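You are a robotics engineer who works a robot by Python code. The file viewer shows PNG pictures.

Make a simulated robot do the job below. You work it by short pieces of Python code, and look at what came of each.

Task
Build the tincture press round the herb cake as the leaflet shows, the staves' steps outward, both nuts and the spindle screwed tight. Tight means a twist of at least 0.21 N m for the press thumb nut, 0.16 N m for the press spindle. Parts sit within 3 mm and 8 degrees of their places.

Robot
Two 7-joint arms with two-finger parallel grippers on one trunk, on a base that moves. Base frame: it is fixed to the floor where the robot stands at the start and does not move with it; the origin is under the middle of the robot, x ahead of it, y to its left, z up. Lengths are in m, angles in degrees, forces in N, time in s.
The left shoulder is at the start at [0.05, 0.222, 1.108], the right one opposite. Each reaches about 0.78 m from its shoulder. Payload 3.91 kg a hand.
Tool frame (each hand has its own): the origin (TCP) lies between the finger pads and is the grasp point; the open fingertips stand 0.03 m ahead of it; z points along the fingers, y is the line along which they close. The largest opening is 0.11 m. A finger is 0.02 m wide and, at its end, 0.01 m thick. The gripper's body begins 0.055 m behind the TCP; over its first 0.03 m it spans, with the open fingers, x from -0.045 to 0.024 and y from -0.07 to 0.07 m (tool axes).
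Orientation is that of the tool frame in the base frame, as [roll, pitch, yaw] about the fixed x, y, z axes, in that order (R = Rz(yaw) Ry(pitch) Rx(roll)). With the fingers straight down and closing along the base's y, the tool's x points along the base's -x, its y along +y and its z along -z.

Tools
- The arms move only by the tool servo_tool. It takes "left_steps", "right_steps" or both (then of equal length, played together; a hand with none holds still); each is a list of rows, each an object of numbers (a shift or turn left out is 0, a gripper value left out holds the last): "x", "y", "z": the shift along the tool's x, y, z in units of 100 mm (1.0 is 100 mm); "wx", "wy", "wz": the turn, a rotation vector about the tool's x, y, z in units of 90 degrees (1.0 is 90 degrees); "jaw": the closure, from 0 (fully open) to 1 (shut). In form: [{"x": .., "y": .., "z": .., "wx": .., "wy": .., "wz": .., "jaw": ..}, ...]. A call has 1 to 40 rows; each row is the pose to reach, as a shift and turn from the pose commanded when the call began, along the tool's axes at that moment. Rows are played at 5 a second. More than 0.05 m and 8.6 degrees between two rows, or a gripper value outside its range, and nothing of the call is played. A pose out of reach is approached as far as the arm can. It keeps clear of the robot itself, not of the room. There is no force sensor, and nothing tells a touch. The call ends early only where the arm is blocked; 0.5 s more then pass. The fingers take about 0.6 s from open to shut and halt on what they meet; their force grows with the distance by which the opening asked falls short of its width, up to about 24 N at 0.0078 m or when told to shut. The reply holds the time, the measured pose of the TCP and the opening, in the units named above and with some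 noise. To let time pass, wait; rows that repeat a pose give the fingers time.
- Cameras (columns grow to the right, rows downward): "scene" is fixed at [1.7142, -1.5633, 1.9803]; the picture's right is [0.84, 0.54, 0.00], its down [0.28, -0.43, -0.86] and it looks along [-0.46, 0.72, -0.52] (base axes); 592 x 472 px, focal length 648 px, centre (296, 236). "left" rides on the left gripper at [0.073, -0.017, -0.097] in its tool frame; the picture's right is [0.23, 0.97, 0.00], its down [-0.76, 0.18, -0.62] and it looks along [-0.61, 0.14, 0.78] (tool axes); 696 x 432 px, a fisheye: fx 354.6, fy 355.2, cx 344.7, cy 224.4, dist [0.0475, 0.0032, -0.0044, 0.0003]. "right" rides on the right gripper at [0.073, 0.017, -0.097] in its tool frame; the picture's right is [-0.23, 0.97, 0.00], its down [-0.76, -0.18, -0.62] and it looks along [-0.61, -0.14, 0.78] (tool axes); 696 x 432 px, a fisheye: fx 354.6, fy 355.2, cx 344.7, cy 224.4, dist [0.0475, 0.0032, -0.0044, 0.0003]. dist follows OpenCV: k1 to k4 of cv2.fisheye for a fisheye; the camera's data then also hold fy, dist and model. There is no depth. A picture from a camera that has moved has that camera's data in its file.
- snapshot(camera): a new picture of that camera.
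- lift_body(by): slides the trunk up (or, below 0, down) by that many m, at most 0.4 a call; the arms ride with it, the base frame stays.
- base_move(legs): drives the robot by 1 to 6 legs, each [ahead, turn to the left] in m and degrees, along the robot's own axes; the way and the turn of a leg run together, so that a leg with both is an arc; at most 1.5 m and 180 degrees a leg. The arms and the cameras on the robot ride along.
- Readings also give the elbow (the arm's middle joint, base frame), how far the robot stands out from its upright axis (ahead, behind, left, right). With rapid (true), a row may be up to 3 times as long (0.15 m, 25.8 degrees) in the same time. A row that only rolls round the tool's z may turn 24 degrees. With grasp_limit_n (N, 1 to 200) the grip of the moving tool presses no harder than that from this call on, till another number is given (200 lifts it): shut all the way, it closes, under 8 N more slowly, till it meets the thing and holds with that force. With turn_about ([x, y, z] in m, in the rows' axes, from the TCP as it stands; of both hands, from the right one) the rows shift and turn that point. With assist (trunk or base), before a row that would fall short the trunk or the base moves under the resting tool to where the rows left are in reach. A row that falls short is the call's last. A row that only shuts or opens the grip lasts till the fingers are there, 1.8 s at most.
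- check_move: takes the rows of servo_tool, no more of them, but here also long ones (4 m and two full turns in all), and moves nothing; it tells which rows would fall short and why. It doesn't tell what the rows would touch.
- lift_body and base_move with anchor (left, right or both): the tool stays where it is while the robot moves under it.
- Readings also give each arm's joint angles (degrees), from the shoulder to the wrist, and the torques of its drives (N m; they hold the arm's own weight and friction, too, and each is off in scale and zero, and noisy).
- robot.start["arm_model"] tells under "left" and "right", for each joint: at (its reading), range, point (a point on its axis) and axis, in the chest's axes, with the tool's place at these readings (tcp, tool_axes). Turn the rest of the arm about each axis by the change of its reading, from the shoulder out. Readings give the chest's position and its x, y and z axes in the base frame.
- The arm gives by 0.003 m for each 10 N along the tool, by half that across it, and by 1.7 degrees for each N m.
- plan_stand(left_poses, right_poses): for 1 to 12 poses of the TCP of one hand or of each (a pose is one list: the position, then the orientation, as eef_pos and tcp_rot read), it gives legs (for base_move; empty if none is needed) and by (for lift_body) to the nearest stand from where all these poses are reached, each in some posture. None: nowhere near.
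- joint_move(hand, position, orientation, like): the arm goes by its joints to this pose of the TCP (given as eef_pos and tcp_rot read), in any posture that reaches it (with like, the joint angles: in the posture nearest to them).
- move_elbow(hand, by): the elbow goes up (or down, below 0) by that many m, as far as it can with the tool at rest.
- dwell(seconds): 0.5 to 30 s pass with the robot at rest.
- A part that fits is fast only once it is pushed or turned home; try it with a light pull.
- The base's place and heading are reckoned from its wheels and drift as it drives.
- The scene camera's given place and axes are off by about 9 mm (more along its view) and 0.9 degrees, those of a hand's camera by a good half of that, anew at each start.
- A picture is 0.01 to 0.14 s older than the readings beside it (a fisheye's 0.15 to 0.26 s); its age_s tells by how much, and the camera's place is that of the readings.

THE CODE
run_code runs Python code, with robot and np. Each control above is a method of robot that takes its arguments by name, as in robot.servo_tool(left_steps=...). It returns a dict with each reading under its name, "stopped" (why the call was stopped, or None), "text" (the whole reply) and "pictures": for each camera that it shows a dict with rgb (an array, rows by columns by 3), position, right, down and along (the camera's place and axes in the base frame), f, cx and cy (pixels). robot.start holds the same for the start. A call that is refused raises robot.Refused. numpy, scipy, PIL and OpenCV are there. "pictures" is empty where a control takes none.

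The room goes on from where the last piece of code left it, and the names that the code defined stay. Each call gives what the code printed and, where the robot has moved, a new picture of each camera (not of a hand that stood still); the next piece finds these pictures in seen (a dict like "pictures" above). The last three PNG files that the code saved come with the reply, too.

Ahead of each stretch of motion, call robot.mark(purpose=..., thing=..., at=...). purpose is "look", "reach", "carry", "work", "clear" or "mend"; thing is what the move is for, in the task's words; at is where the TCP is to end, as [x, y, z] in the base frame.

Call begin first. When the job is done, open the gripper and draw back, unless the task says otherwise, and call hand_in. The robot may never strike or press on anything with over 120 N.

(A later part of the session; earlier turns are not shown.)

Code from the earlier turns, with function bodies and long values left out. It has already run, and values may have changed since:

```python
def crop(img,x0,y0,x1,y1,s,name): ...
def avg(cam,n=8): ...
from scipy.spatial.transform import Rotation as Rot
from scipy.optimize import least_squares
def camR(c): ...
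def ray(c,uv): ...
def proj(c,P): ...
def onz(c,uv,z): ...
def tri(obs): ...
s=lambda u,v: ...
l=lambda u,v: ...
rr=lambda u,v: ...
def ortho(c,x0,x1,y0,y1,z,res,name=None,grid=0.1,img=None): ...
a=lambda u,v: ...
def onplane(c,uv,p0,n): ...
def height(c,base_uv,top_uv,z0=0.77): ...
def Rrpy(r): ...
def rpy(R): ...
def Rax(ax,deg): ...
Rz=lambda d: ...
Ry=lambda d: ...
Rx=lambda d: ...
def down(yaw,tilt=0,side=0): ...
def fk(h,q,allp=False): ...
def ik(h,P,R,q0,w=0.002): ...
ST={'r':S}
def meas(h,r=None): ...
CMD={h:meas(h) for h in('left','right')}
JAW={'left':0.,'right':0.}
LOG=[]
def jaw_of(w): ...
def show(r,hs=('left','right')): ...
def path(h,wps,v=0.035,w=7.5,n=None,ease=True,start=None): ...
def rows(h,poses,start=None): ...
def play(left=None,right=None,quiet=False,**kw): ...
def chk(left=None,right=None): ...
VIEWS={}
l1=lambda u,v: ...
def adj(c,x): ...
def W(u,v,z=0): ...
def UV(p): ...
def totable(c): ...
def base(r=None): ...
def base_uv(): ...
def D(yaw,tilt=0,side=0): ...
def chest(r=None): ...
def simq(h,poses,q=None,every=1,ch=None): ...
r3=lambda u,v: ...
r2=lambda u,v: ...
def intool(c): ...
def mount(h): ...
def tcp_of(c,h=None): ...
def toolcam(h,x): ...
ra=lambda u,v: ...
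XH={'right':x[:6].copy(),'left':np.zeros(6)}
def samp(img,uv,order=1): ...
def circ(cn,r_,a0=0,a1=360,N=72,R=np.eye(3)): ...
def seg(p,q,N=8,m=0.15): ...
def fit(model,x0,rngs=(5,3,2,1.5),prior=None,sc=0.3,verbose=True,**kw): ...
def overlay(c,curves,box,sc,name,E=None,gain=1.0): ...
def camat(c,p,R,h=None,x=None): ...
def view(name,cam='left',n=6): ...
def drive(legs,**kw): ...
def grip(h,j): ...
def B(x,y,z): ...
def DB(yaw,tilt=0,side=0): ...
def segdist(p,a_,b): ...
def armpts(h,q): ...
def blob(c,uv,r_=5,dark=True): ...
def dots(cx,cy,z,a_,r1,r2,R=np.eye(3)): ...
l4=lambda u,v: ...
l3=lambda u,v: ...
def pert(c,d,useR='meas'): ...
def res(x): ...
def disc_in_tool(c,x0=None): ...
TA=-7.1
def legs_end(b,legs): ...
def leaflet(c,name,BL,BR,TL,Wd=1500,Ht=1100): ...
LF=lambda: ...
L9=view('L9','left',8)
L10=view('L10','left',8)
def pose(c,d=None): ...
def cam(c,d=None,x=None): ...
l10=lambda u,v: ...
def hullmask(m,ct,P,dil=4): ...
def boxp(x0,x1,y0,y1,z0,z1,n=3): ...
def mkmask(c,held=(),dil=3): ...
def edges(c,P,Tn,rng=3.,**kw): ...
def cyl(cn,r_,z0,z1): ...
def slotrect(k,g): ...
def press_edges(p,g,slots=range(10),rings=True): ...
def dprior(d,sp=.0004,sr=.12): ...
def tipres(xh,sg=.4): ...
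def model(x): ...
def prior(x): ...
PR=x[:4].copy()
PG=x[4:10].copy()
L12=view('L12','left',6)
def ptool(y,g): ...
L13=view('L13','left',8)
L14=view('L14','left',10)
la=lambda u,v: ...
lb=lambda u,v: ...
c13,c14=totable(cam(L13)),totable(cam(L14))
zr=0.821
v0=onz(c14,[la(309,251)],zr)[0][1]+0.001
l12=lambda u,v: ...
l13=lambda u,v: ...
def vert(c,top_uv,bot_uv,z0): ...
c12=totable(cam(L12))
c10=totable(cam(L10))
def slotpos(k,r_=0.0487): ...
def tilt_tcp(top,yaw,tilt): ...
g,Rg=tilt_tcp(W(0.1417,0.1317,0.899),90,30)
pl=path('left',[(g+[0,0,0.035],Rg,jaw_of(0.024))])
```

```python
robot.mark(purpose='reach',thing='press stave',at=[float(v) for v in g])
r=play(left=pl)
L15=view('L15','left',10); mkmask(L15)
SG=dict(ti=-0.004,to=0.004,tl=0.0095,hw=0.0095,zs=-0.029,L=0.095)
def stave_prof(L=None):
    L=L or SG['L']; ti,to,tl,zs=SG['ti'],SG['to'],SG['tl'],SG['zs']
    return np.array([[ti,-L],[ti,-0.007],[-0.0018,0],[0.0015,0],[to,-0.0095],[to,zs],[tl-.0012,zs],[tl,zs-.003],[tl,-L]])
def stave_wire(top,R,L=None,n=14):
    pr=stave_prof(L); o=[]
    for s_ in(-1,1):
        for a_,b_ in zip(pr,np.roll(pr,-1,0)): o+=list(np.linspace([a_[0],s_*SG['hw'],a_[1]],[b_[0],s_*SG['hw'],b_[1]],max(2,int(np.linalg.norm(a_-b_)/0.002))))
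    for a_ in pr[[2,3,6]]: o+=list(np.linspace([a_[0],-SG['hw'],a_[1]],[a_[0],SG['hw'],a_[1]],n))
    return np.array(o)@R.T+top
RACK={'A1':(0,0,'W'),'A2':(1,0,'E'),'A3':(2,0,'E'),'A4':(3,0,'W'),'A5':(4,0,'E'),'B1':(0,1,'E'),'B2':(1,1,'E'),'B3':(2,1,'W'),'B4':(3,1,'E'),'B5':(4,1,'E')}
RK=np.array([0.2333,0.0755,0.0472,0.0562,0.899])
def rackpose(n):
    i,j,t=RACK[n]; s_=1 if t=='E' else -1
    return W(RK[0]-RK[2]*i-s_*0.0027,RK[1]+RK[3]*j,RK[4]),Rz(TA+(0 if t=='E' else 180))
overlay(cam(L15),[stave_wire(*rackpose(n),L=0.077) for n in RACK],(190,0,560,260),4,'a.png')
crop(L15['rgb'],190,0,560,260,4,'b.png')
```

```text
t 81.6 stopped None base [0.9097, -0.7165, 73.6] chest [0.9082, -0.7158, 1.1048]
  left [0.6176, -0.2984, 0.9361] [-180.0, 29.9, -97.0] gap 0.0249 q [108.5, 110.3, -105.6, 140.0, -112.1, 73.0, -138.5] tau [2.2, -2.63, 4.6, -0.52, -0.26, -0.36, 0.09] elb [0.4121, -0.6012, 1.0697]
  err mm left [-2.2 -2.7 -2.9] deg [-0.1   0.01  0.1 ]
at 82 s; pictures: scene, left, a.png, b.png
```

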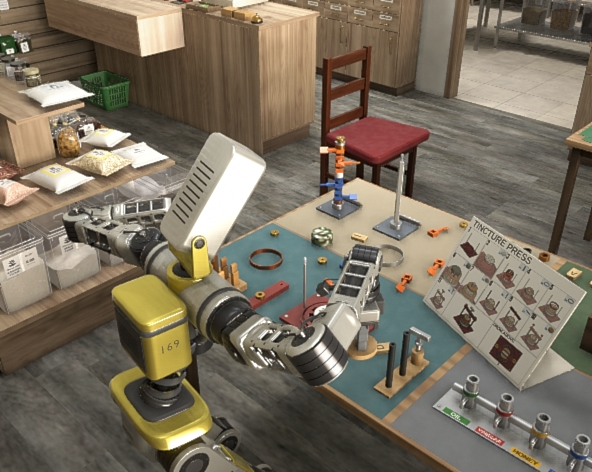

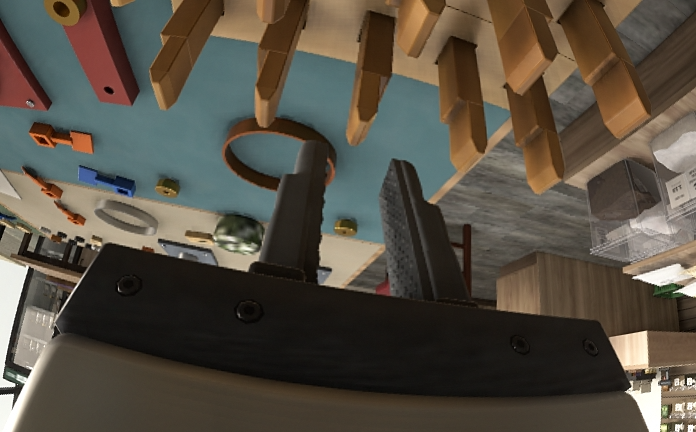

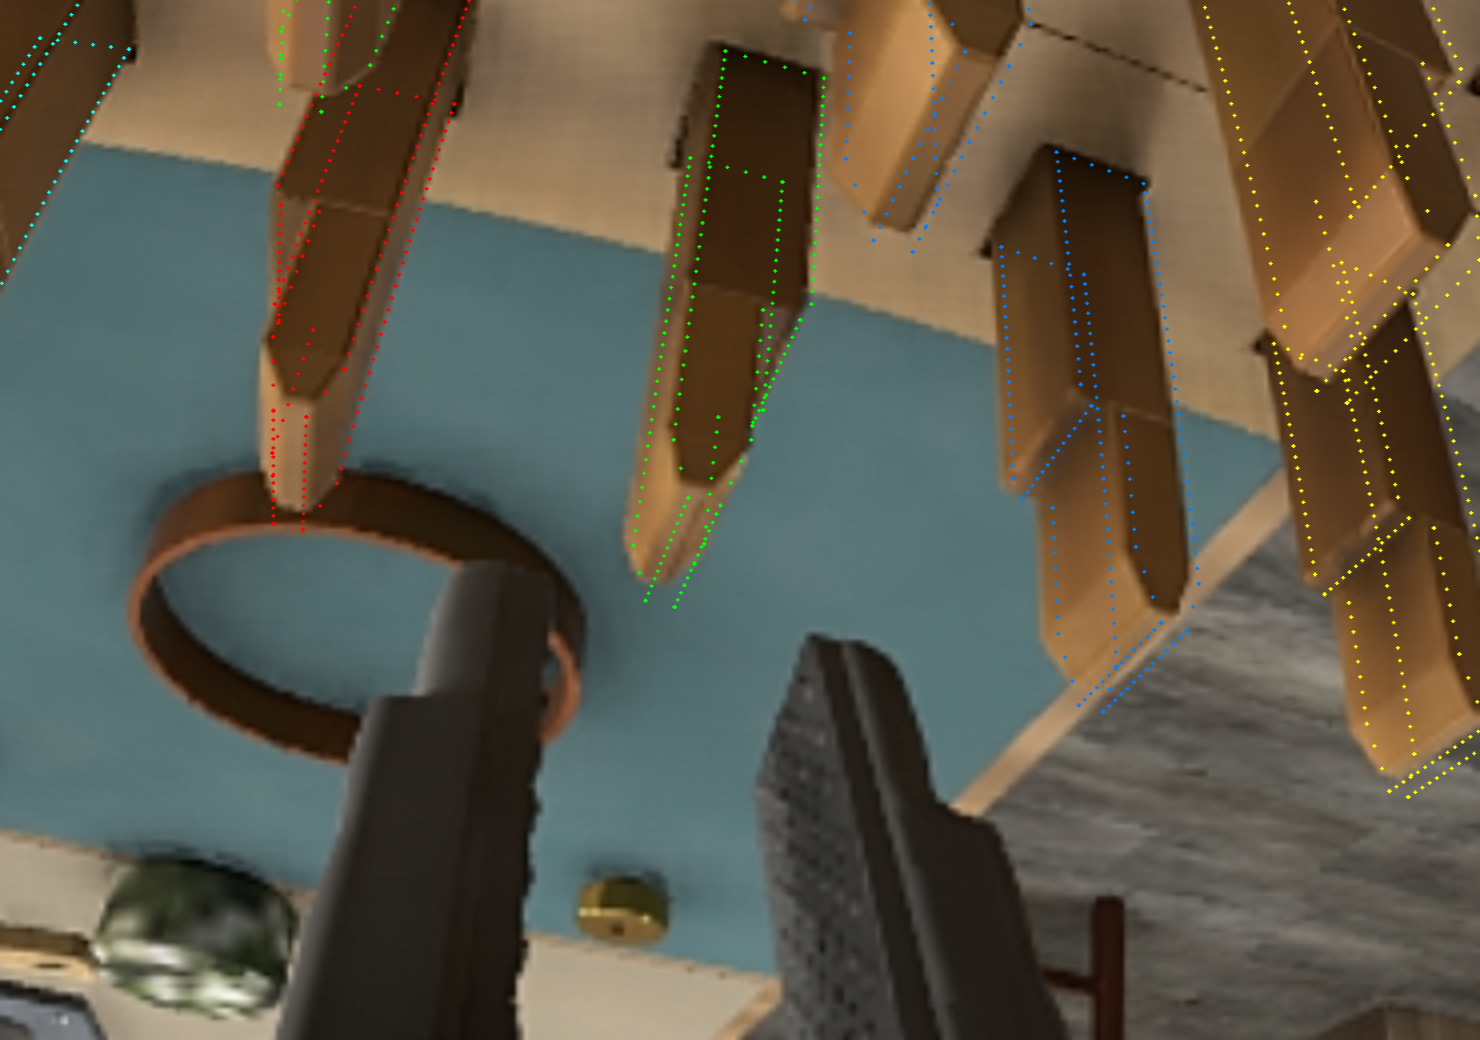

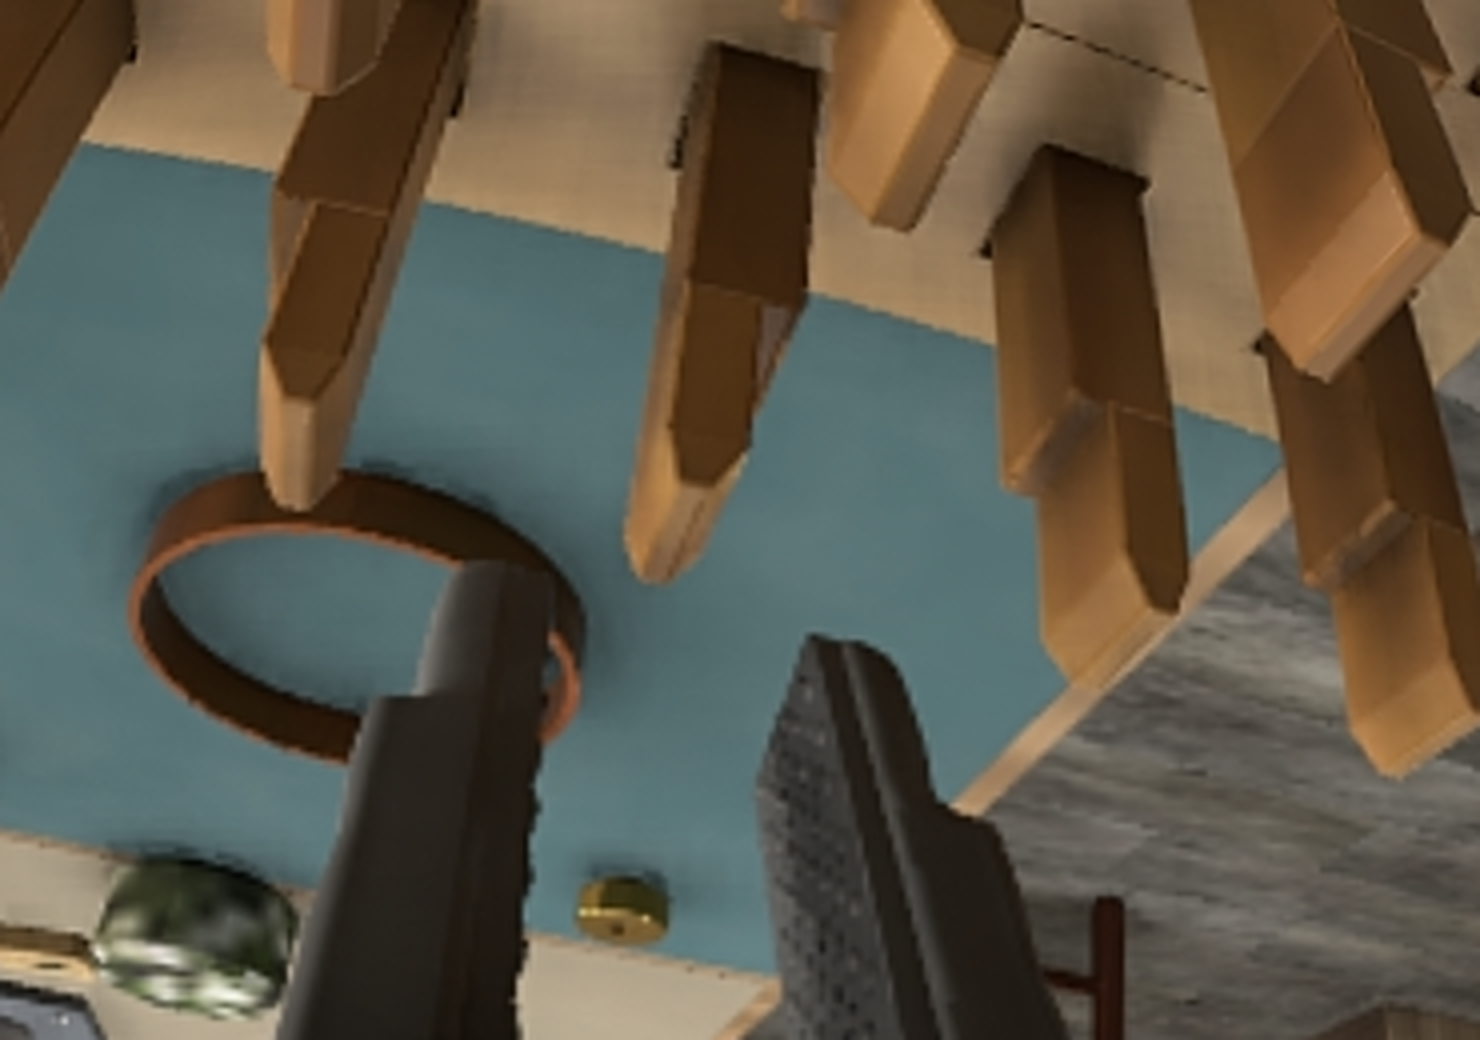

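```python
from scipy.spatial import ConvexHull
# g: t_up, t_low, hw, zs, top_in, top_out, ch_in, ch_out, sch_e, sch_z, L
SGv=np.array([0.008,0.0135,0.0095,0.029,0.0022,0.0025,0.007,0.0095,0.0012,0.003,0.095])
def sprof(g):
    ti=-g[0]/2; to=g[0]/2; tl=ti+g[1]
    up=np.array([[ti,-g[3]],[ti,-g[6]],[ti+g[4],0],[to-g[5],0],[to,-g[7]],[to,-g[3]]])
    lo=np.array([[ti,-g[10]],[ti,-g[3]],[tl-g[8],-g[3]],[tl,-g[3]-g[9]],[tl,-g[10]]])
    return up,lo
def ssolids(top,R,g):
    return [np.array([[p[0],s_*g[2],p[1]] for p in pr for s_ in(-1,1)])@R.T+top for pr in sprof(g)]
def sedges(top,R,g,bottom=True):
    up,lo=sprof(g); Ps=[];Ts=[]
    out=[lo[0],lo[1],up[1],up[2],up[3],up[4],up[5],lo[2],lo[3],lo[4]]; Ns=[14,6,3,2,3,6,2,1,14,4]
    for s_ in(-1,1):
        for a_,b_,N in zip(out,out[1:]+out[:1],Ns):
            if N>1 and (bottom or N!=4): p,t=seg([a_[0],s_*g[2],a_[1]],[b_[0],s_*g[2],b_[1]],N,0.3 if N<4 else 0.08); Ps.append(p);Ts.append(t)
    for a_ in [up[2],up[3],up[5],lo[3],up[4],up[1]]+([lo[0],lo[4]] if bottom else []):
        p,t=seg([a_[0],-g[2],a_[1]],[a_[0],g[2],a_[1]],5,0.15); Ps.append(p);Ts.append(t)
    return np.vstack(Ps)@R.T+top,np.vstack(Ts)@R.T
def visible(cp,P,solids,shr=0.00015):
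    ok=np.ones(len(P),bool); d=P-cp
    for V in solids:
        eq=ConvexHull(V).equations; num=-(eq[:,:3]@cp+eq[:,3]+shr); den=d@eq[:,:3].T
        with np.errstate(divide='ignore',invalid='ignore'): t=num/den
        t0=np.where(den<0,t,-np.inf).max(1); t1=np.where(den>0,t,np.inf).min(1)
        ok&=~((t0<t1)&(t0<1)&(t1>0))
    return ok
NM=list(RACK)
def rp(n,y):   # y: du,dv,lean_u,lean_v
    top,R=rackpose(n); return top+Rz(TA)@np.array([y[0],y[1],0]),Rz(TA)@Rot.from_rotvec([y[2],y[3],0]).as_matrix()@Rz(-TA)@R
l15=lambda u,v:(190+u/4,v/4)
PK=[('B3',L15,l15,{(2,-1):(682,481),(3,-1):(714,486),(1,-1):(669,424),(4,-1):(752,440),(5,-1):(758,303),(0,-1):(690,284),(2,1):(641,579),(3,1):(667,584),(1,1):(625,538)}),
('B2',L15,l15,{(3,-1):(279,394),(2,-1):(313,398),(4,-1):(264,342),(1,-1):(345,358),(5,-1):(315,203),(0,-1):(389,213),(7,-1):(283,196),(8,-1):(279,186),(3,1):(280,508),(2,1):(306,511)}),
('B4',L15,l15,{(3,-1):(1148,607),(2,-1):(1176,612),(4,-1):(1126,556),(1,-1):(1188,576),(5,-1):(1111,404),(0,-1):(1173,424),(7,-1):(1084,398),(8,-1):(1073,387),(8,1):(1003,483),(7,1):(1011,491),(4,1):(1044,644),(3,1):(1075,684)}),
('A3',L15,l15,{(3,-1):(957,52),(2,-1):(990,60),(3,1):(873,222),(2,1):(908,232)}),
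('A4',L15,l15,{(2,-1):(1420,235),(3,-1):(1452,245),(2,1):(1298,368),(3,1):(1325,381),(0,-1):(1338,22)}),
('A2',L15,l15,{(3,1):(298,95),(2,1):(330,97)}),
('A1',L14,la,{(0,-1):(272,368),(1,-1):(224,440),(2,-1):(238,470),(3,-1):(282,474),(4,-1):(332,450),(5,-1):(352,396),(7,-1):(395,398)}),
('A2',L14,la,{(8,-1):(785,485),(7,-1):(797,497),(5,-1):(835,503),(0,-1):(918,522),(4,-1):(850,572),(3,-1):(897,622),(2,-1):(935,630),(1,-1):(953,608),(3,1):(838,822),(2,1):(868,829)}),
('A3',L14,la,{(8,-1):(1272,620),(7,-1):(1285,632),(5,-1):(1325,642),(4,-1):(1378,722),(3,-1):(1430,770),(2,-1):(1458,776),(1,-1):(1468,756),(3,1):(1345,952),(2,1):(1372,960)})]
def spt(n,y,g,key,dz):
    up,lo=sprof(g); p=np.vstack([up,lo[1:]])[key[0] if key[0]<6 else key[0]]; top,R=rp(n,y); s_=key[1]*(1 if RACK[n][2]=='E' else -1)
    return top+[0,0,dz]+R@np.array([p[0],s_*g[2],p[1]])
def unpack(x): return x[:10],x[10],x[11:17],x[17:23],x[23:].reshape(-1,4)
def rprior(x):
    g,dz,d14,d15,Y=unpack(x); return dprior(d14,.0007)+dprior(d15,.0007)+list((Y[:,:2]/.0012).ravel())+list((Y[:,2:]/np.radians(.4)).ravel())
def res(x):
    g,dz,d14,d15,Y=unpack(x); o=[]
    for n,c,f,pk in PK:
        cc=cam(c,d14 if c is L14 else d15)
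        for key,uv in pk.items(): o+=list((proj(cc,spt(n,Y[NM.index(n)],np.r_[g,.077],key,dz))[0]-f(*uv))/.4)
    return np.array(o+rprior(x))
so=least_squares(res,np.r_[SGv[:10],0,np.zeros(52)],loss='soft_l1',x_scale='jac'); x=so.x
g,dz,d14,d15,Y=unpack(x); print(g*1000,dz,d14*1000,d15*1000); print(np.median(np.abs(so.fun)))
def allst(x):
    g,dz,d14,d15,Y=unpack(x); G=np.r_[g,0.899+dz-0.823]; return [(rp(n,Y[i])[0]+[0,0,dz],rp(n,Y[i])[1],G) for i,n in enumerate(NM)]
A=allst(x); sol_=sum([ssolids(*a_) for a_ in A],[]); Pall=np.vstack([sedges(*a_,bottom=False)[0] for a_ in A])
VM=[visible(cam(c,d)['position'],Pall,sol_) for c,d in((L14,d14),(L15,d15))]
def model(x):
    g,dz,d14,d15,Y=unpack(x); E=[sedges(*a_,bottom=False) for a_ in allst(x)]; P=np.vstack([e[0] for e in E]);T=np.vstack([e[1] for e in E])
    return [(cam(c,d),P[m],T[m]) for c,d,m in((L14,d14,VM[0]),(L15,d15,VM[1]))]
x=fit(model,x,rngs=(2,1.5),prior=rprior,thr=3)
g,dz,d14,d15,Y=unpack(x); print(g*1000,dz,d14*1000,d15*1000)
for n,a_,y in zip(NM,allst(x),Y): print(n,UV(a_[0])[0],np.degrees(y[2:]).round(2))
XR=x.copy(); m=model(x); overlay(m[1][0],[m[1][1]],(190,0,560,220),4,'a.png');
```

```text
[ 8.3568 13.0517  9.2862 28.3317  2.1329  3.2164  5.9172  6.3225  1.089   1.4261] -0.0031264043393945938 [ 0.0558  0.3243  0.1065  0.7816 -0.5734  0.433 ] [-0.3248 -0.8648 -0.1065 -0.4185  0.7029  0.2218]
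0.5883392857531078
n 1432 med res 0.24 inl 0.78
[  8.7339  13.8321   9.8674  28.4498   2.1136   3.1909   6.01     6.0423 -15.307    0.9525] -0.0031314828131861687 [ 0.4836  1.1819  0.1042 -0.4522 -0.863  21.4106] [-0.856  -1.105  -0.1209  4.944  -0.0097 20.6047]
A1 [0.2358 0.0767 0.8959] [-0.07 -0.12]
A2 [0.1838 0.0766 0.8959] [-0.16  0.12]
A3 [0.1368 0.0754 0.8959] [-0.03 -0.33]
A4 [0.0951 0.0745 0.8959] [ 0.09 -0.22]
A5 [0.0425 0.0741 0.8959] [-0.25 -0.23]
B1 [0.2302 0.1339 0.8959] [-0.45  0.32]
B2 [0.1829 0.133  0.8959] [-0.3  -0.06]
B3 [0.1411 0.1318 0.8959] [-0.29  0.01]
B4 [0.0887 0.1312 0.8959] [-0.22 -0.19]
B5 [0.0416 0.1301 0.8959] [ 0.02 -0.28]
at 82 s; pictures: a.png
```

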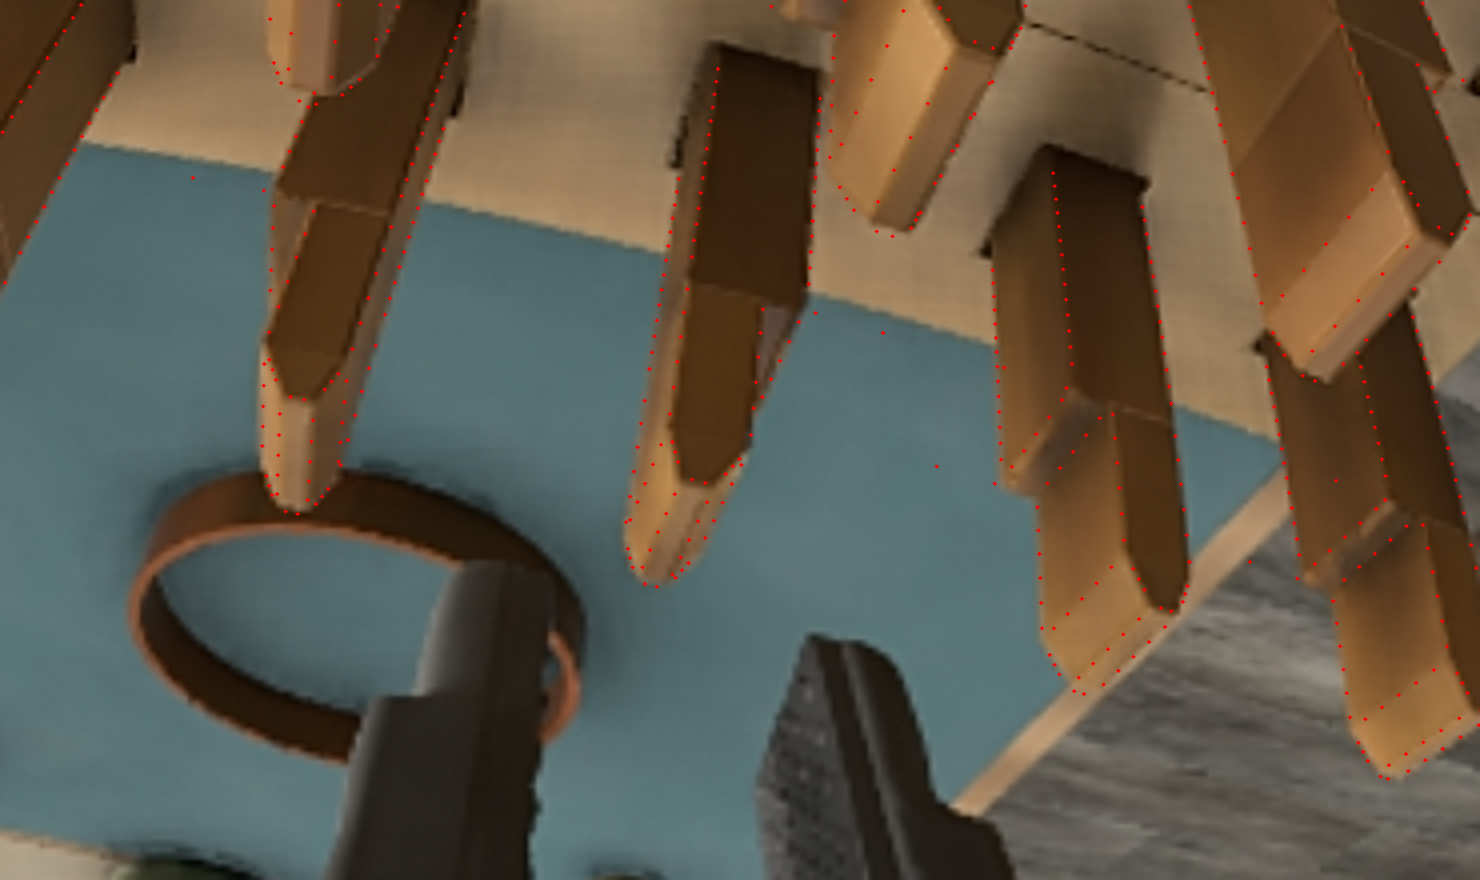

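```python
SGv=np.array([0.0083,0.0131,0.0094,0.0284,0.0021,0.0032,0.006,0.0062,0.0011,0.0014,0.095]); RK[4]=0.896
g,Rg=tilt_tcp(W(0.1415,0.1316,0.896),90,30)
pl=path('left',[(g,Rg,jaw_of(0.022))],v=0.014)
r=play(left=pl+[(g,Rg,1.0)])
L16=view('L16','left',10); mkmask(L16)
crop(L16['rgb'],250,0,480,260,4,'a.png')
```

```text
t 83.4 stopped None base [0.9097, -0.7165, 73.6] chest [0.9083, -0.7158, 1.1048]
  left [0.6186, -0.2977, 0.8984] [179.8, 29.9, -96.7] gap 0.008 q [103.9, 110.0, -111.6, 139.3, -120.2, 65.7, -135.2] tau [1.93, -1.03, 4.35, 0.19, -0.25, -0.44, 0.03] elb [0.4132, -0.6031, 1.0766]
  err mm left [-1.  -1.9 -2.6] deg [-0.08  0.18  0.5 ]
at 83 s; pictures: scene, left, a.png
```

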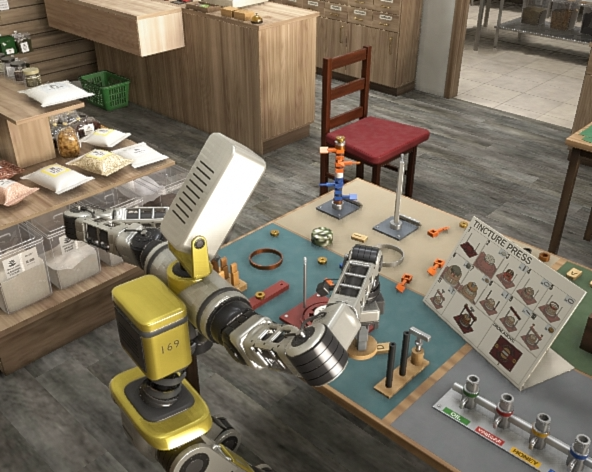

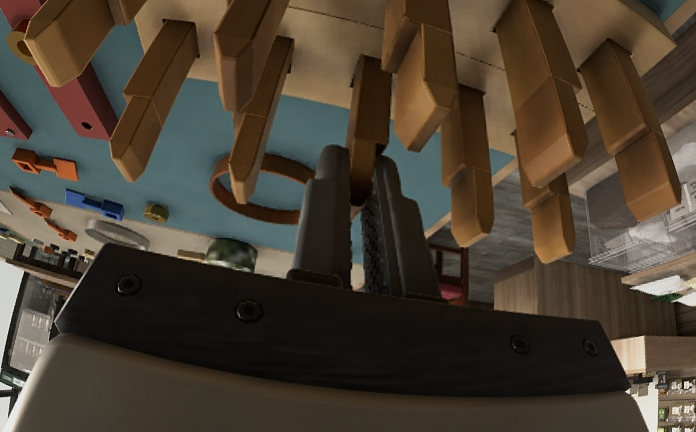

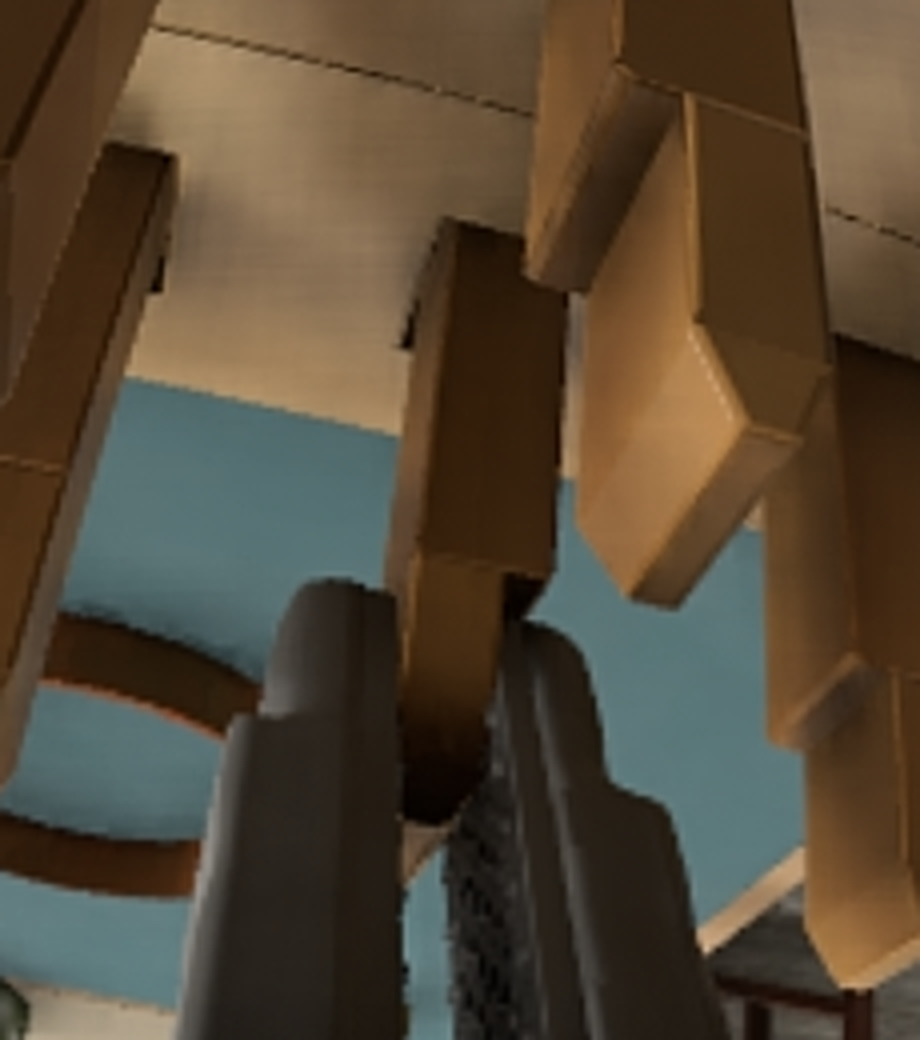

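```python
PR[2]=0.8255
def held_pose(h,top,R): # stave pose in tool frame from commanded pose
    p,Rt=CMD[h]; return Rt.T@(top-p),Rt.T@R
HS=held_pose('left',W(0.1415,0.1316,0.896),Rz(TA+180))
def tcp_for(top,R,HS): Rt=R@HS[1].T; return top-Rt@HS[0],Rt
def seat(k,pr=None,L=None):
    pr=PR if pr is None else pr; R=Rz(pr[3]+36*k); rc=(PG[0]+PG[1])/2-(SGv[1]-SGv[0])/2
    return pr[:3]+R@np.array([rc,0,0])+[0,0,L or SGv[10]],R      # top of a stave whose foot is level with the floor
top,R=seat(5,L=0.096); hp,hR=tcp_for(top+[0,0,0.015],R,HS); print(UV(hp),rpy(hR))
robot.mark(purpose='carry',thing='press stave',at=[float(v) for v in hp-[0,0,0.028]])
g,Rg=CMD['left']
pl=path('left',[(g+[0,0,0.035],Rg,None,0.5),(g+[0,0,0.105],Rg,None),(W(0.26,0.115,1.02),Rg,None),(W(0.45,0.10,0.995),hR,None),(W(0.505,0.15,0.97),hR,None,.8),(hp,hR,None,.6)])
simq('left',pl,every=4)
r=play(left=pl)
L17=view('L17','left',10); mkmask(L17)
crop(L17['rgb'],170,0,520,240,4.2,'a.png')
```

```text
[[0.5091 0.1877 0.9415]] [-180.       30.      -97.2911]
0 [ 105.  110. -110.  139. -118.   67. -136.] err 0.0 0.0 elbow uv [-0.03 -0.21  1.08]
4 [ 114.  106.  -93.  138.  -99.   86. -139.] err 0.0 0.0 elbow uv [-0.03 -0.19  1.08]
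8 [ 128.   70. -107.  142.  -94.   87. -101.] err 9.8 2.7 elbow uv [ 0.01 -0.04  1.17]
12 [ 127.   33. -109.  138.  -96.   80.  -67.] err 0.0 0.0 elbow uv [0.16 0.06 1.26]
16 [ 118.   18. -111.  118. -101.   76.  -70.] err 0.0 0.0 elbow uv [0.24 0.09 1.23]
19 [ 114.   17. -115.  112. -105.   72.  -73.] err 0.0 0.0 elbow uv [0.24 0.1  1.22]
t 85.4 stopped None base [0.9097, -0.7165, 73.6] chest [0.9098, -0.7178, 1.1081]
  left [0.6891, -0.3088, 1.0155] [180.0, 29.9, -96.5] gap 0.0079 q [115.5, 92.6, -94.1, 144.0, -99.5, 88.8, -119.9] tau [4.34, -2.46, 4.14, -2.06, -0.37, -0.42, 0.03] elb [0.424, -0.5194, 1.1088]
  err mm left [-303.5  -34.1   74. ] deg [-0.1   0.01  0.79]
at 85 s; pictures: scene, left, a.png
```

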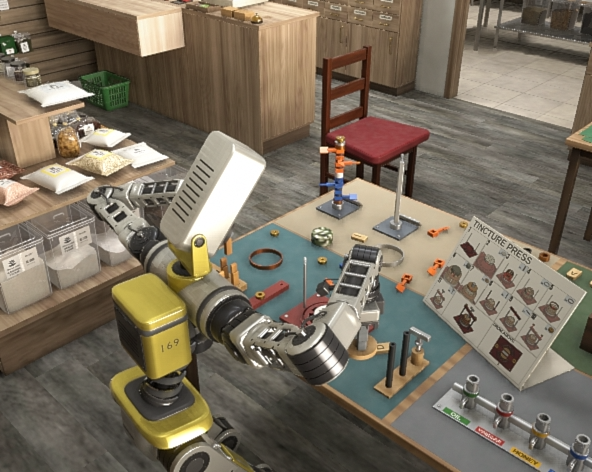

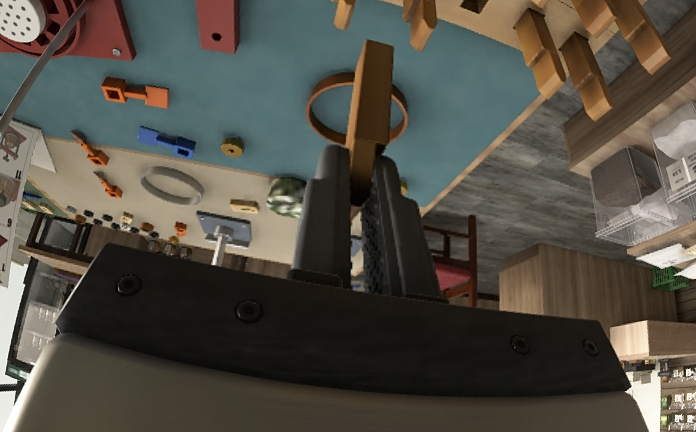

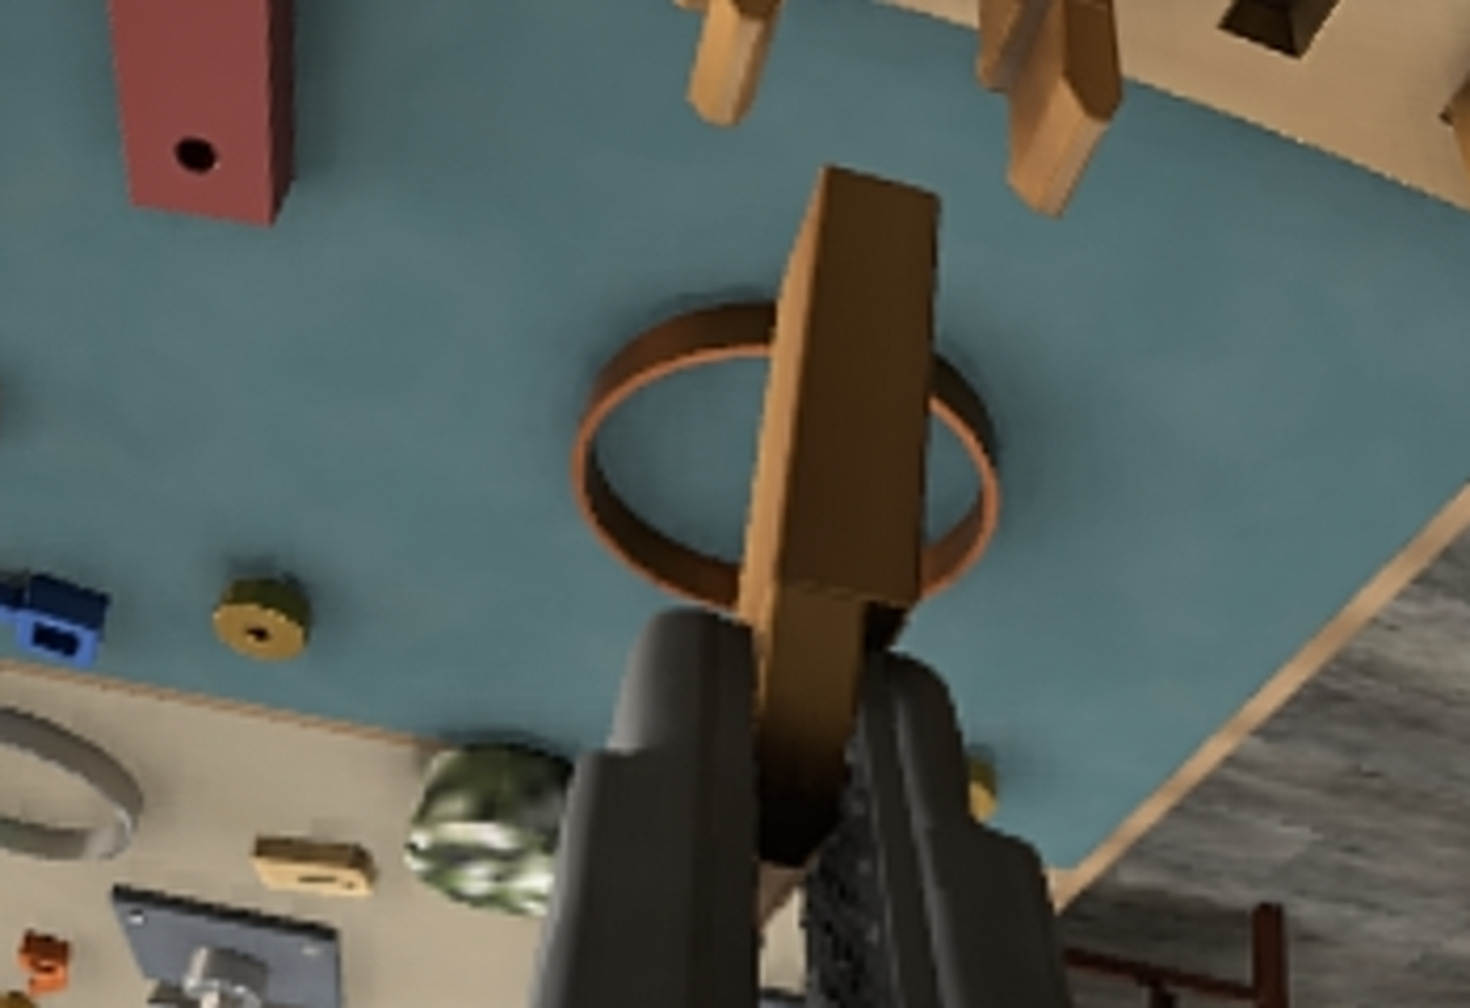

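```python
print(r['text']); print([k for k in r])
print(UV(meas('left')[0])); 
for i in range(5,10): print(i,UV(pl[i][0]))
print(UV(tcp_of(L17)[0])); cp,cR=chest(); p,T=fk('left',r['left_joint angles']); print(UV(cp+cR@p))
def tcam(c):
    ct=dict(c); t=toolcam(c['cam'],XH[c['cam']]); ct.update({k:t[k] for k in('position','right','down','along')}); return ct
ct=tcam(L17); l17=lambda u,v:(170+u/4.2,v/4.2)
top,R=HS; n=R[:,1]*np.sign((ct['position']-top)@R[:,1]); 
Q=onplane(ct,[l17(826,165),l17(941,197),l17(777,580),l17(865,600),l17(920,600),l17(796,866)],top+n*0.0094,n); print((Q-top)@R*1000)
```

```text
time: 85.4
left_eef_pos: [0.6891, -0.3088, 1.0155]
left_tcp_rot: [180.0, 29.9, -96.5]
left_finger_gap: 0.0079
left_joint angles: [115.5, 92.6, -94.1, 144.0, -99.5, 88.8, -119.9]
left_joint torques: [4.34, -2.46, 4.14, -2.06, -0.37, -0.42, 0.03]
left_elbow: [0.424, -0.5194, 1.1088]
left hand out of reach, approached as far as the arm can: row 8 (row 8: joint 4 at its end (1 is at the shoulder); short by 0.042 m and 0.0 degrees)
right_eef_pos: [1.3019, -0.5495, 1.078]
right_tcp_rot: [179.8, 0.0, -136.1]
right_finger_gap: 0.025
right_joint angles: [18.5, 119.8, 3.9, 128.2, -53.1, 89.9, -115.9]
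right_joint torques: [3.69, 6.82, 4.17, -3.23, -0.01, 0.01, 0.02]
right_elbow: [1.3754, -0.8307, 1.2562]
left joints allow a turn about the tool's z of: [50.0, -290.0]
trunk travel left (down, up): [-0.349, 0.134]
robot x, y, heading: [0.9097, -0.7165, 73.6]
stands out: [0.356, 0.293, 0.583, 0.554]
chest position: [0.9098, -0.7178, 1.1081]
chest axes: [[0.2786, 0.9604, 0.0002], [-0.9604, 0.2786, -0.0002], [-0.0003, -0.0001, 1.0]]
['stopped', 'text', 'time', 'left_eef_pos', 'left_tcp_rot', 'left_finger_gap', 'left_joint angles', 'left_joint torques', 'left_elbow', 'left hand out of reach, approached as far as the arm can', 'right_eef_pos', 'right_tcp_rot', 'right_finger_gap', 'right_joint angles', 'right_joint torques', 'right_elbow', "left joints allow a turn about the tool's z of", 'trunk travel left (down, up)', 'robot x, y, heading', 'stands out', 'chest position', 'chest axes', 'pictures']
[[0.2121 0.1163 1.0155]]
5 [[0.1717 0.1193 1.0148]]
6 [[0.2141 0.1174 1.0185]]
7 [[0.2557 0.1153 1.02  ]]
8 [[0.2902 0.1124 1.0191]]
9 [[0.3262 0.1082 1.0161]]
[[0.2135 0.116  1.0159]]
[[0.2144 0.1161 1.0168]]
[[ -4.4684   9.4    -88.2152]
 [  9.3137   9.4    -87.9796]
 [ -3.7715   9.4    -27.663 ]
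 [  4.5947   9.4    -27.7004]
 [  9.8332   9.4    -29.1868]
 [  0.9575   9.4      0.4699]]
at 85 s; pictures: none, as the robot has not moved
```

```python
SGv[10]=0.088
print(robot.check_move(left_steps=[dict(x=0.)])['text'])
CMD['left']=(pl[6][0].copy(),pl[6][1].copy())
def play(left=None,right=None,quiet=False,check=True,**kw):
    P={h:x for h,x in(('left',left),('right',right)) if x}
    N=max(len(x) for x in P.values())
    for h in P: P[h]=list(P[h])+[P[h][-1]]*(N-len(P[h]))
    for i in range(0,N,40):
        a_={h+'_steps':rows(h,P[h][i:i+40]) for h in P}
        if check:
            t=robot.check_move(**a_)['text']
            if 'every row is in reach' not in t: raise RuntimeError('check: '+t)
        r=robot.servo_tool(**a_,**kw)
        ST['r']=r; LOG.append(r)
        for h in P:
            CMD[h]=(P[h][min(i+39,N-1)][0].copy(),P[h][min(i+39,N-1)][1].copy()); JAW[h]=P[h][min(i+39,N-1)][2]
        if r['stopped'] or 'out of reach' in r['text']:
            for h in P: CMD[h]=meas(h)
            print(r['text']); raise RuntimeError('stopped')
    if not quiet:
        show(r,tuple(P))
        for h in P:
            p,R=meas(h); print('  err mm (table axes)',h,np.round((p-CMD[h][0])@Rz(TA)*1000,1),'deg',np.round(np.degrees(Rot.from_matrix(R@CMD[h][1].T).as_rotvec())@Rz(TA),2))
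    return r
top,R=seat(5); hp,hR=tcp_for(top+[0,0,0.016],R,HS); print(UV(hp))
pl=path('left',[(W(0.27,0.155,1.015),hR,None),(W(0.37,0.145,1.0),hR,None),(W(0.455,0.125,0.985),hR,None),(W(0.503,0.15,0.965),hR,None,.8),(hp,hR,None,.6)])
simq('left',pl,every=2); chk(left=pl);
```

```text
every row is in reach
[[0.5091 0.1877 0.9345]]
0 [ 115.   88.  -95.  142. -100.   88. -118.] err 0.0 0.0 elbow uv [-0.02 -0.1   1.12]
2 [ 112.   72.  -96.  138. -103.   87. -106.] err 0.0 0.0 elbow uv [ 0.01 -0.03  1.15]
4 [ 110.   57.  -97.  137. -105.   88.  -91.] err 0.0 0.0 elbow uv [0.06 0.03 1.17]
6 [ 108.   41.  -96.  134. -106.   91.  -78.] err 0.0 0.0 elbow uv [0.13 0.07 1.18]
8 [ 106.   27.  -97.  127. -107.   91.  -71.] err 0.0 0.0 elbow uv [0.19 0.1  1.18]
10 [ 103.   22.  -99.  118. -110.   89.  -73.] err 0.0 0.0 elbow uv [0.22 0.11 1.17]
12 [ 100.   21. -102.  113. -114.   85.  -77.] err 0.0 0.0 elbow uv [0.23 0.11 1.16]
13 [ 100.   21. -102.  112. -114.   84.  -77.] err 0.0 0.0 elbow uv [0.23 0.11 1.15]
every row is in reach
at 85 s; pictures: scene
```

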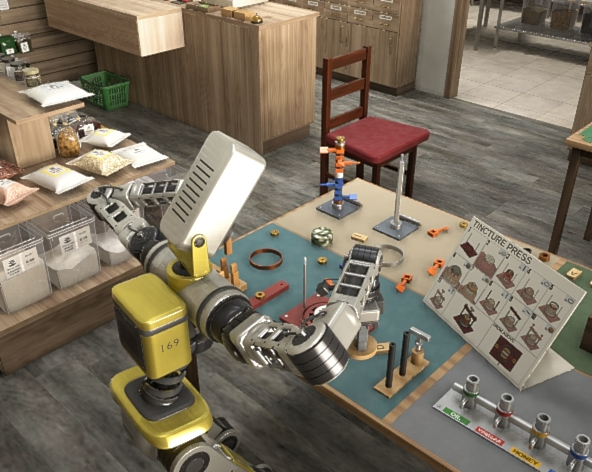

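```python
r=play(left=pl)
L18=view('L18','left',10); mkmask(L18)
crop(L18['rgb']*1.0,170,0,520,240,4.2,'a.png')
```

```text
t 88.5 stopped None base [0.9097, -0.7165, 73.6] chest [0.9092, -0.7167, 1.1063]
  left [0.9919, -0.2728, 0.932] [180.0, 29.6, -97.0] gap 0.0079 q [100.3, 21.1, -102.4, 111.5, -113.6, 83.7, -77.4] tau [11.49, 1.24, 5.23, -1.25, -0.49, -0.05, 0.05] elb [0.7025, -0.3135, 1.1527]
  err mm (table axes) left [-0.9  1.8 -2.5] deg [-0.4   0.    0.29]
at 89 s; pictures: scene, left, a.png
```

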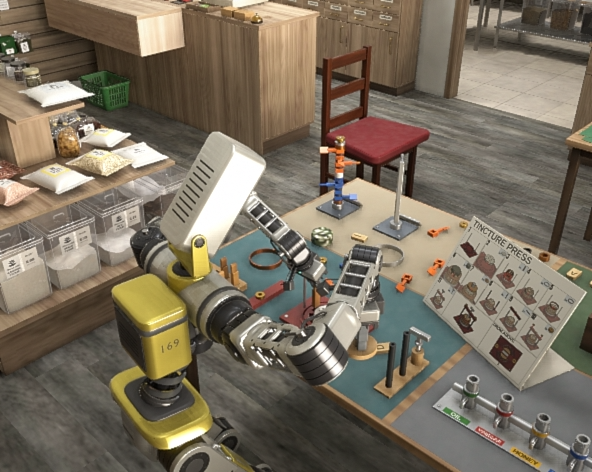

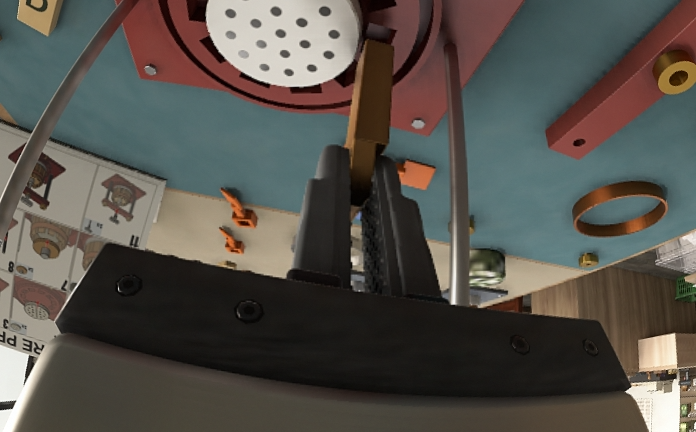

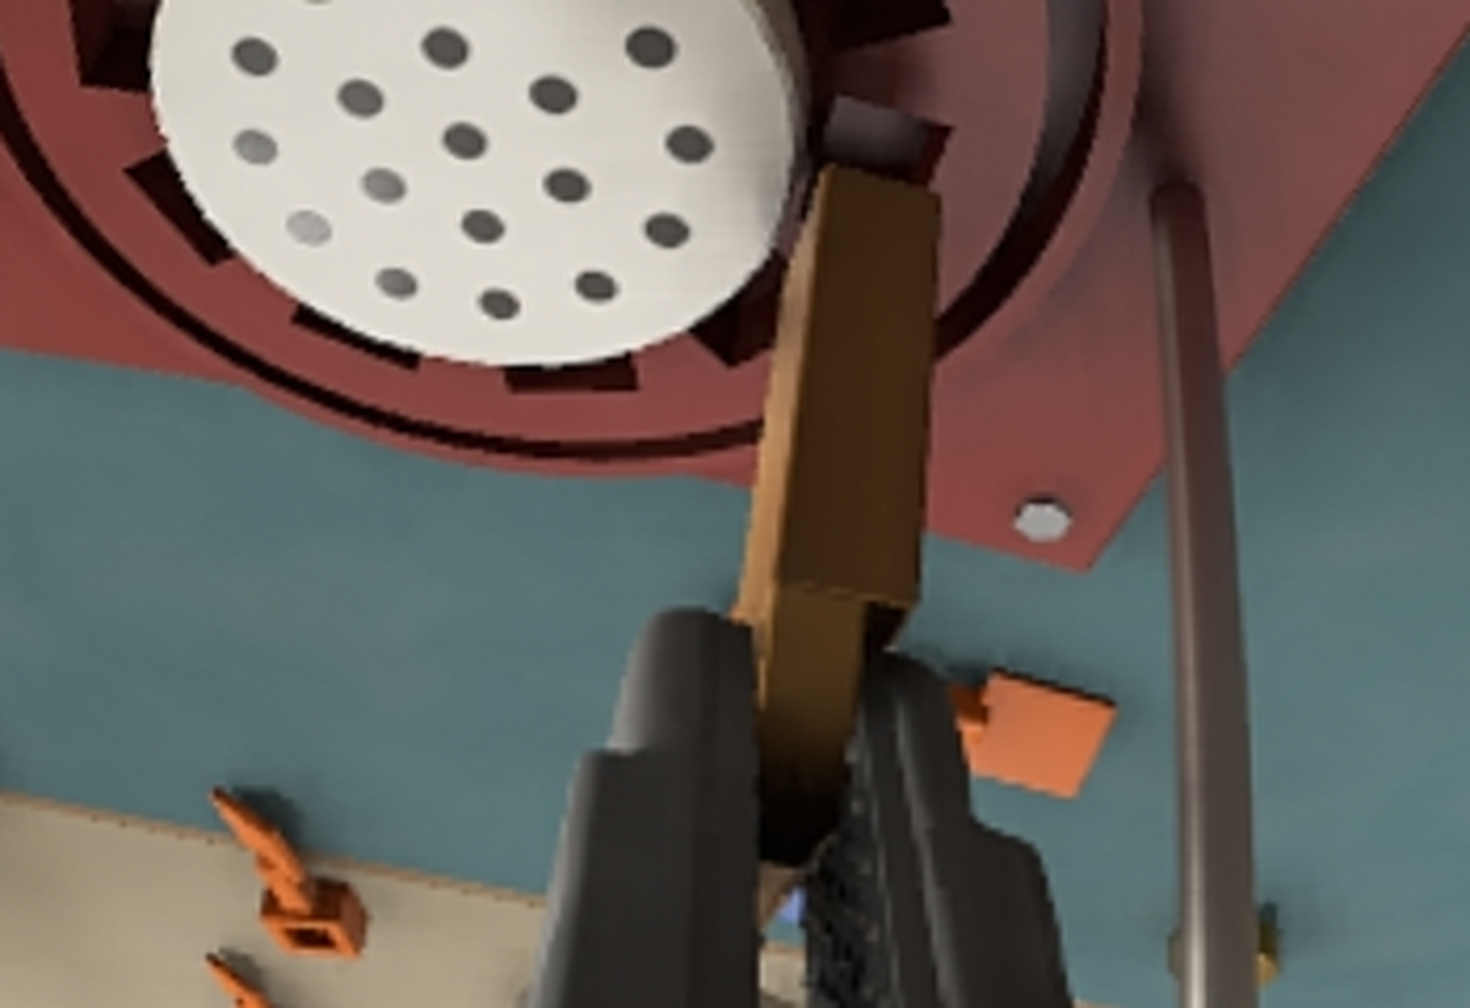

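```python
# three readings of each pose against the command
def readings(c):
    h=c['cam']; p0,R0_=c['cmd']; cp,cR=chest(c['r']); p,T=fk(h,c['r'][h+'_joint angles'])
    o=[c['tcp'],tcp_of(c),(cp+cR@p,cR@T)]
    return np.array([np.r_[(a_-p0)@Rz(TA)*1000,np.degrees(Rot.from_matrix(b_@R0_.T).as_rotvec())@Rz(TA)] for a_,b_ in o])
for k in ['L3','L4','L5','L9','L10','L11','L12','L13','L14','L15','L16','L18']:
    R_=readings(VIEWS[k]); print(k,np.round(R_[0],1),np.round(R_[1],1),np.round(R_[2],1))
```

```text
L3 [ 1.5  0.9 -1.5 -0.  -0.   0. ] [ 3.1  1.  -1.4 -0.   0.   0.2] [ 2.7  1.4 -1.9  0.  -0.   0.1]
L4 [ 2.2 -0.3 -0.6  0.1  0.1  0.6] [ 2.   0.8 -1.3  0.  -0.   0.7] [ 2.4  0.3 -3.  -0.  -0.1  0.6]
L5 [ 3.3  0.6 -2.2 -0.2 -0.3  0.5] [ 2.9  1.5 -1.7 -0.  -0.1  0.7] [ 1.6  0.6 -2.2 -0.  -0.2  0.4]
L9 [-1.4 -0.1 -2.6 -0.1  0.   0.4] [-0.1  0.2 -2.3 -0.1 -0.   0.5] [-1.5 -1.  -2.5 -0.   0.   0.3]
L10 [-1.6 -0.3 -2.1 -0.  -0.2  0.5] [-1.4 -0.4 -4.  -0.  -0.1  0.6] [-1.7 -1.2 -2.8 -0.  -0.1  0.4]
L11 [-2.3 -0.4 -2.4 -0.  -0.2  0.2] [-0.9  0.5 -2.6  0.1 -0.2  0.2] [-2.  -1.1 -2.2 -0.  -0.2  0.2]
L12 [-1.1  0.1  1.5  0.2 -0.   0.2] [-1.1  0.9  1.1  0.  -0.   0.4] [-0.9 -1.   0.5  0.  -0.1  0.2]
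L13 [ 0.1 -0.2 -3.   0.   0.1  0.1] [ 0.3  0.6 -3.5 -0.   0.1  0.2] [-1.3 -0.9 -3.3  0.   0.2  0.2]
L14 [-1.3 -1.9 -1.9 -0.1 -0.   0.1] [-0.5 -2.4 -3.6 -0.2  0.1  0.2] [-1.2 -3.3 -3.1 -0.2  0.   0.1]
L15 [-1.8 -2.9 -2.9 -0.1 -0.   0.1] [-0.8 -1.9 -3.3 -0.1 -0.   0.2] [-1.3 -1.2 -1.8 -0.  -0.   0.1]
L16 [-0.7 -2.  -2.6 -0.1  0.2  0.5] [ 0.3 -2.9 -1.7 -0.1 -0.   0.5] [-1.7 -0.9 -1.2 -0.   0.1  0.5]
L18 [-0.9  1.8 -2.5 -0.4  0.   0.3] [ 0.5  2.3 -2.  -0.5 -0.2  0.3] [ 0.1  1.9 -2.1 -0.4 -0.2  0.2]
at 89 s; pictures: none, as the robot has not moved
```

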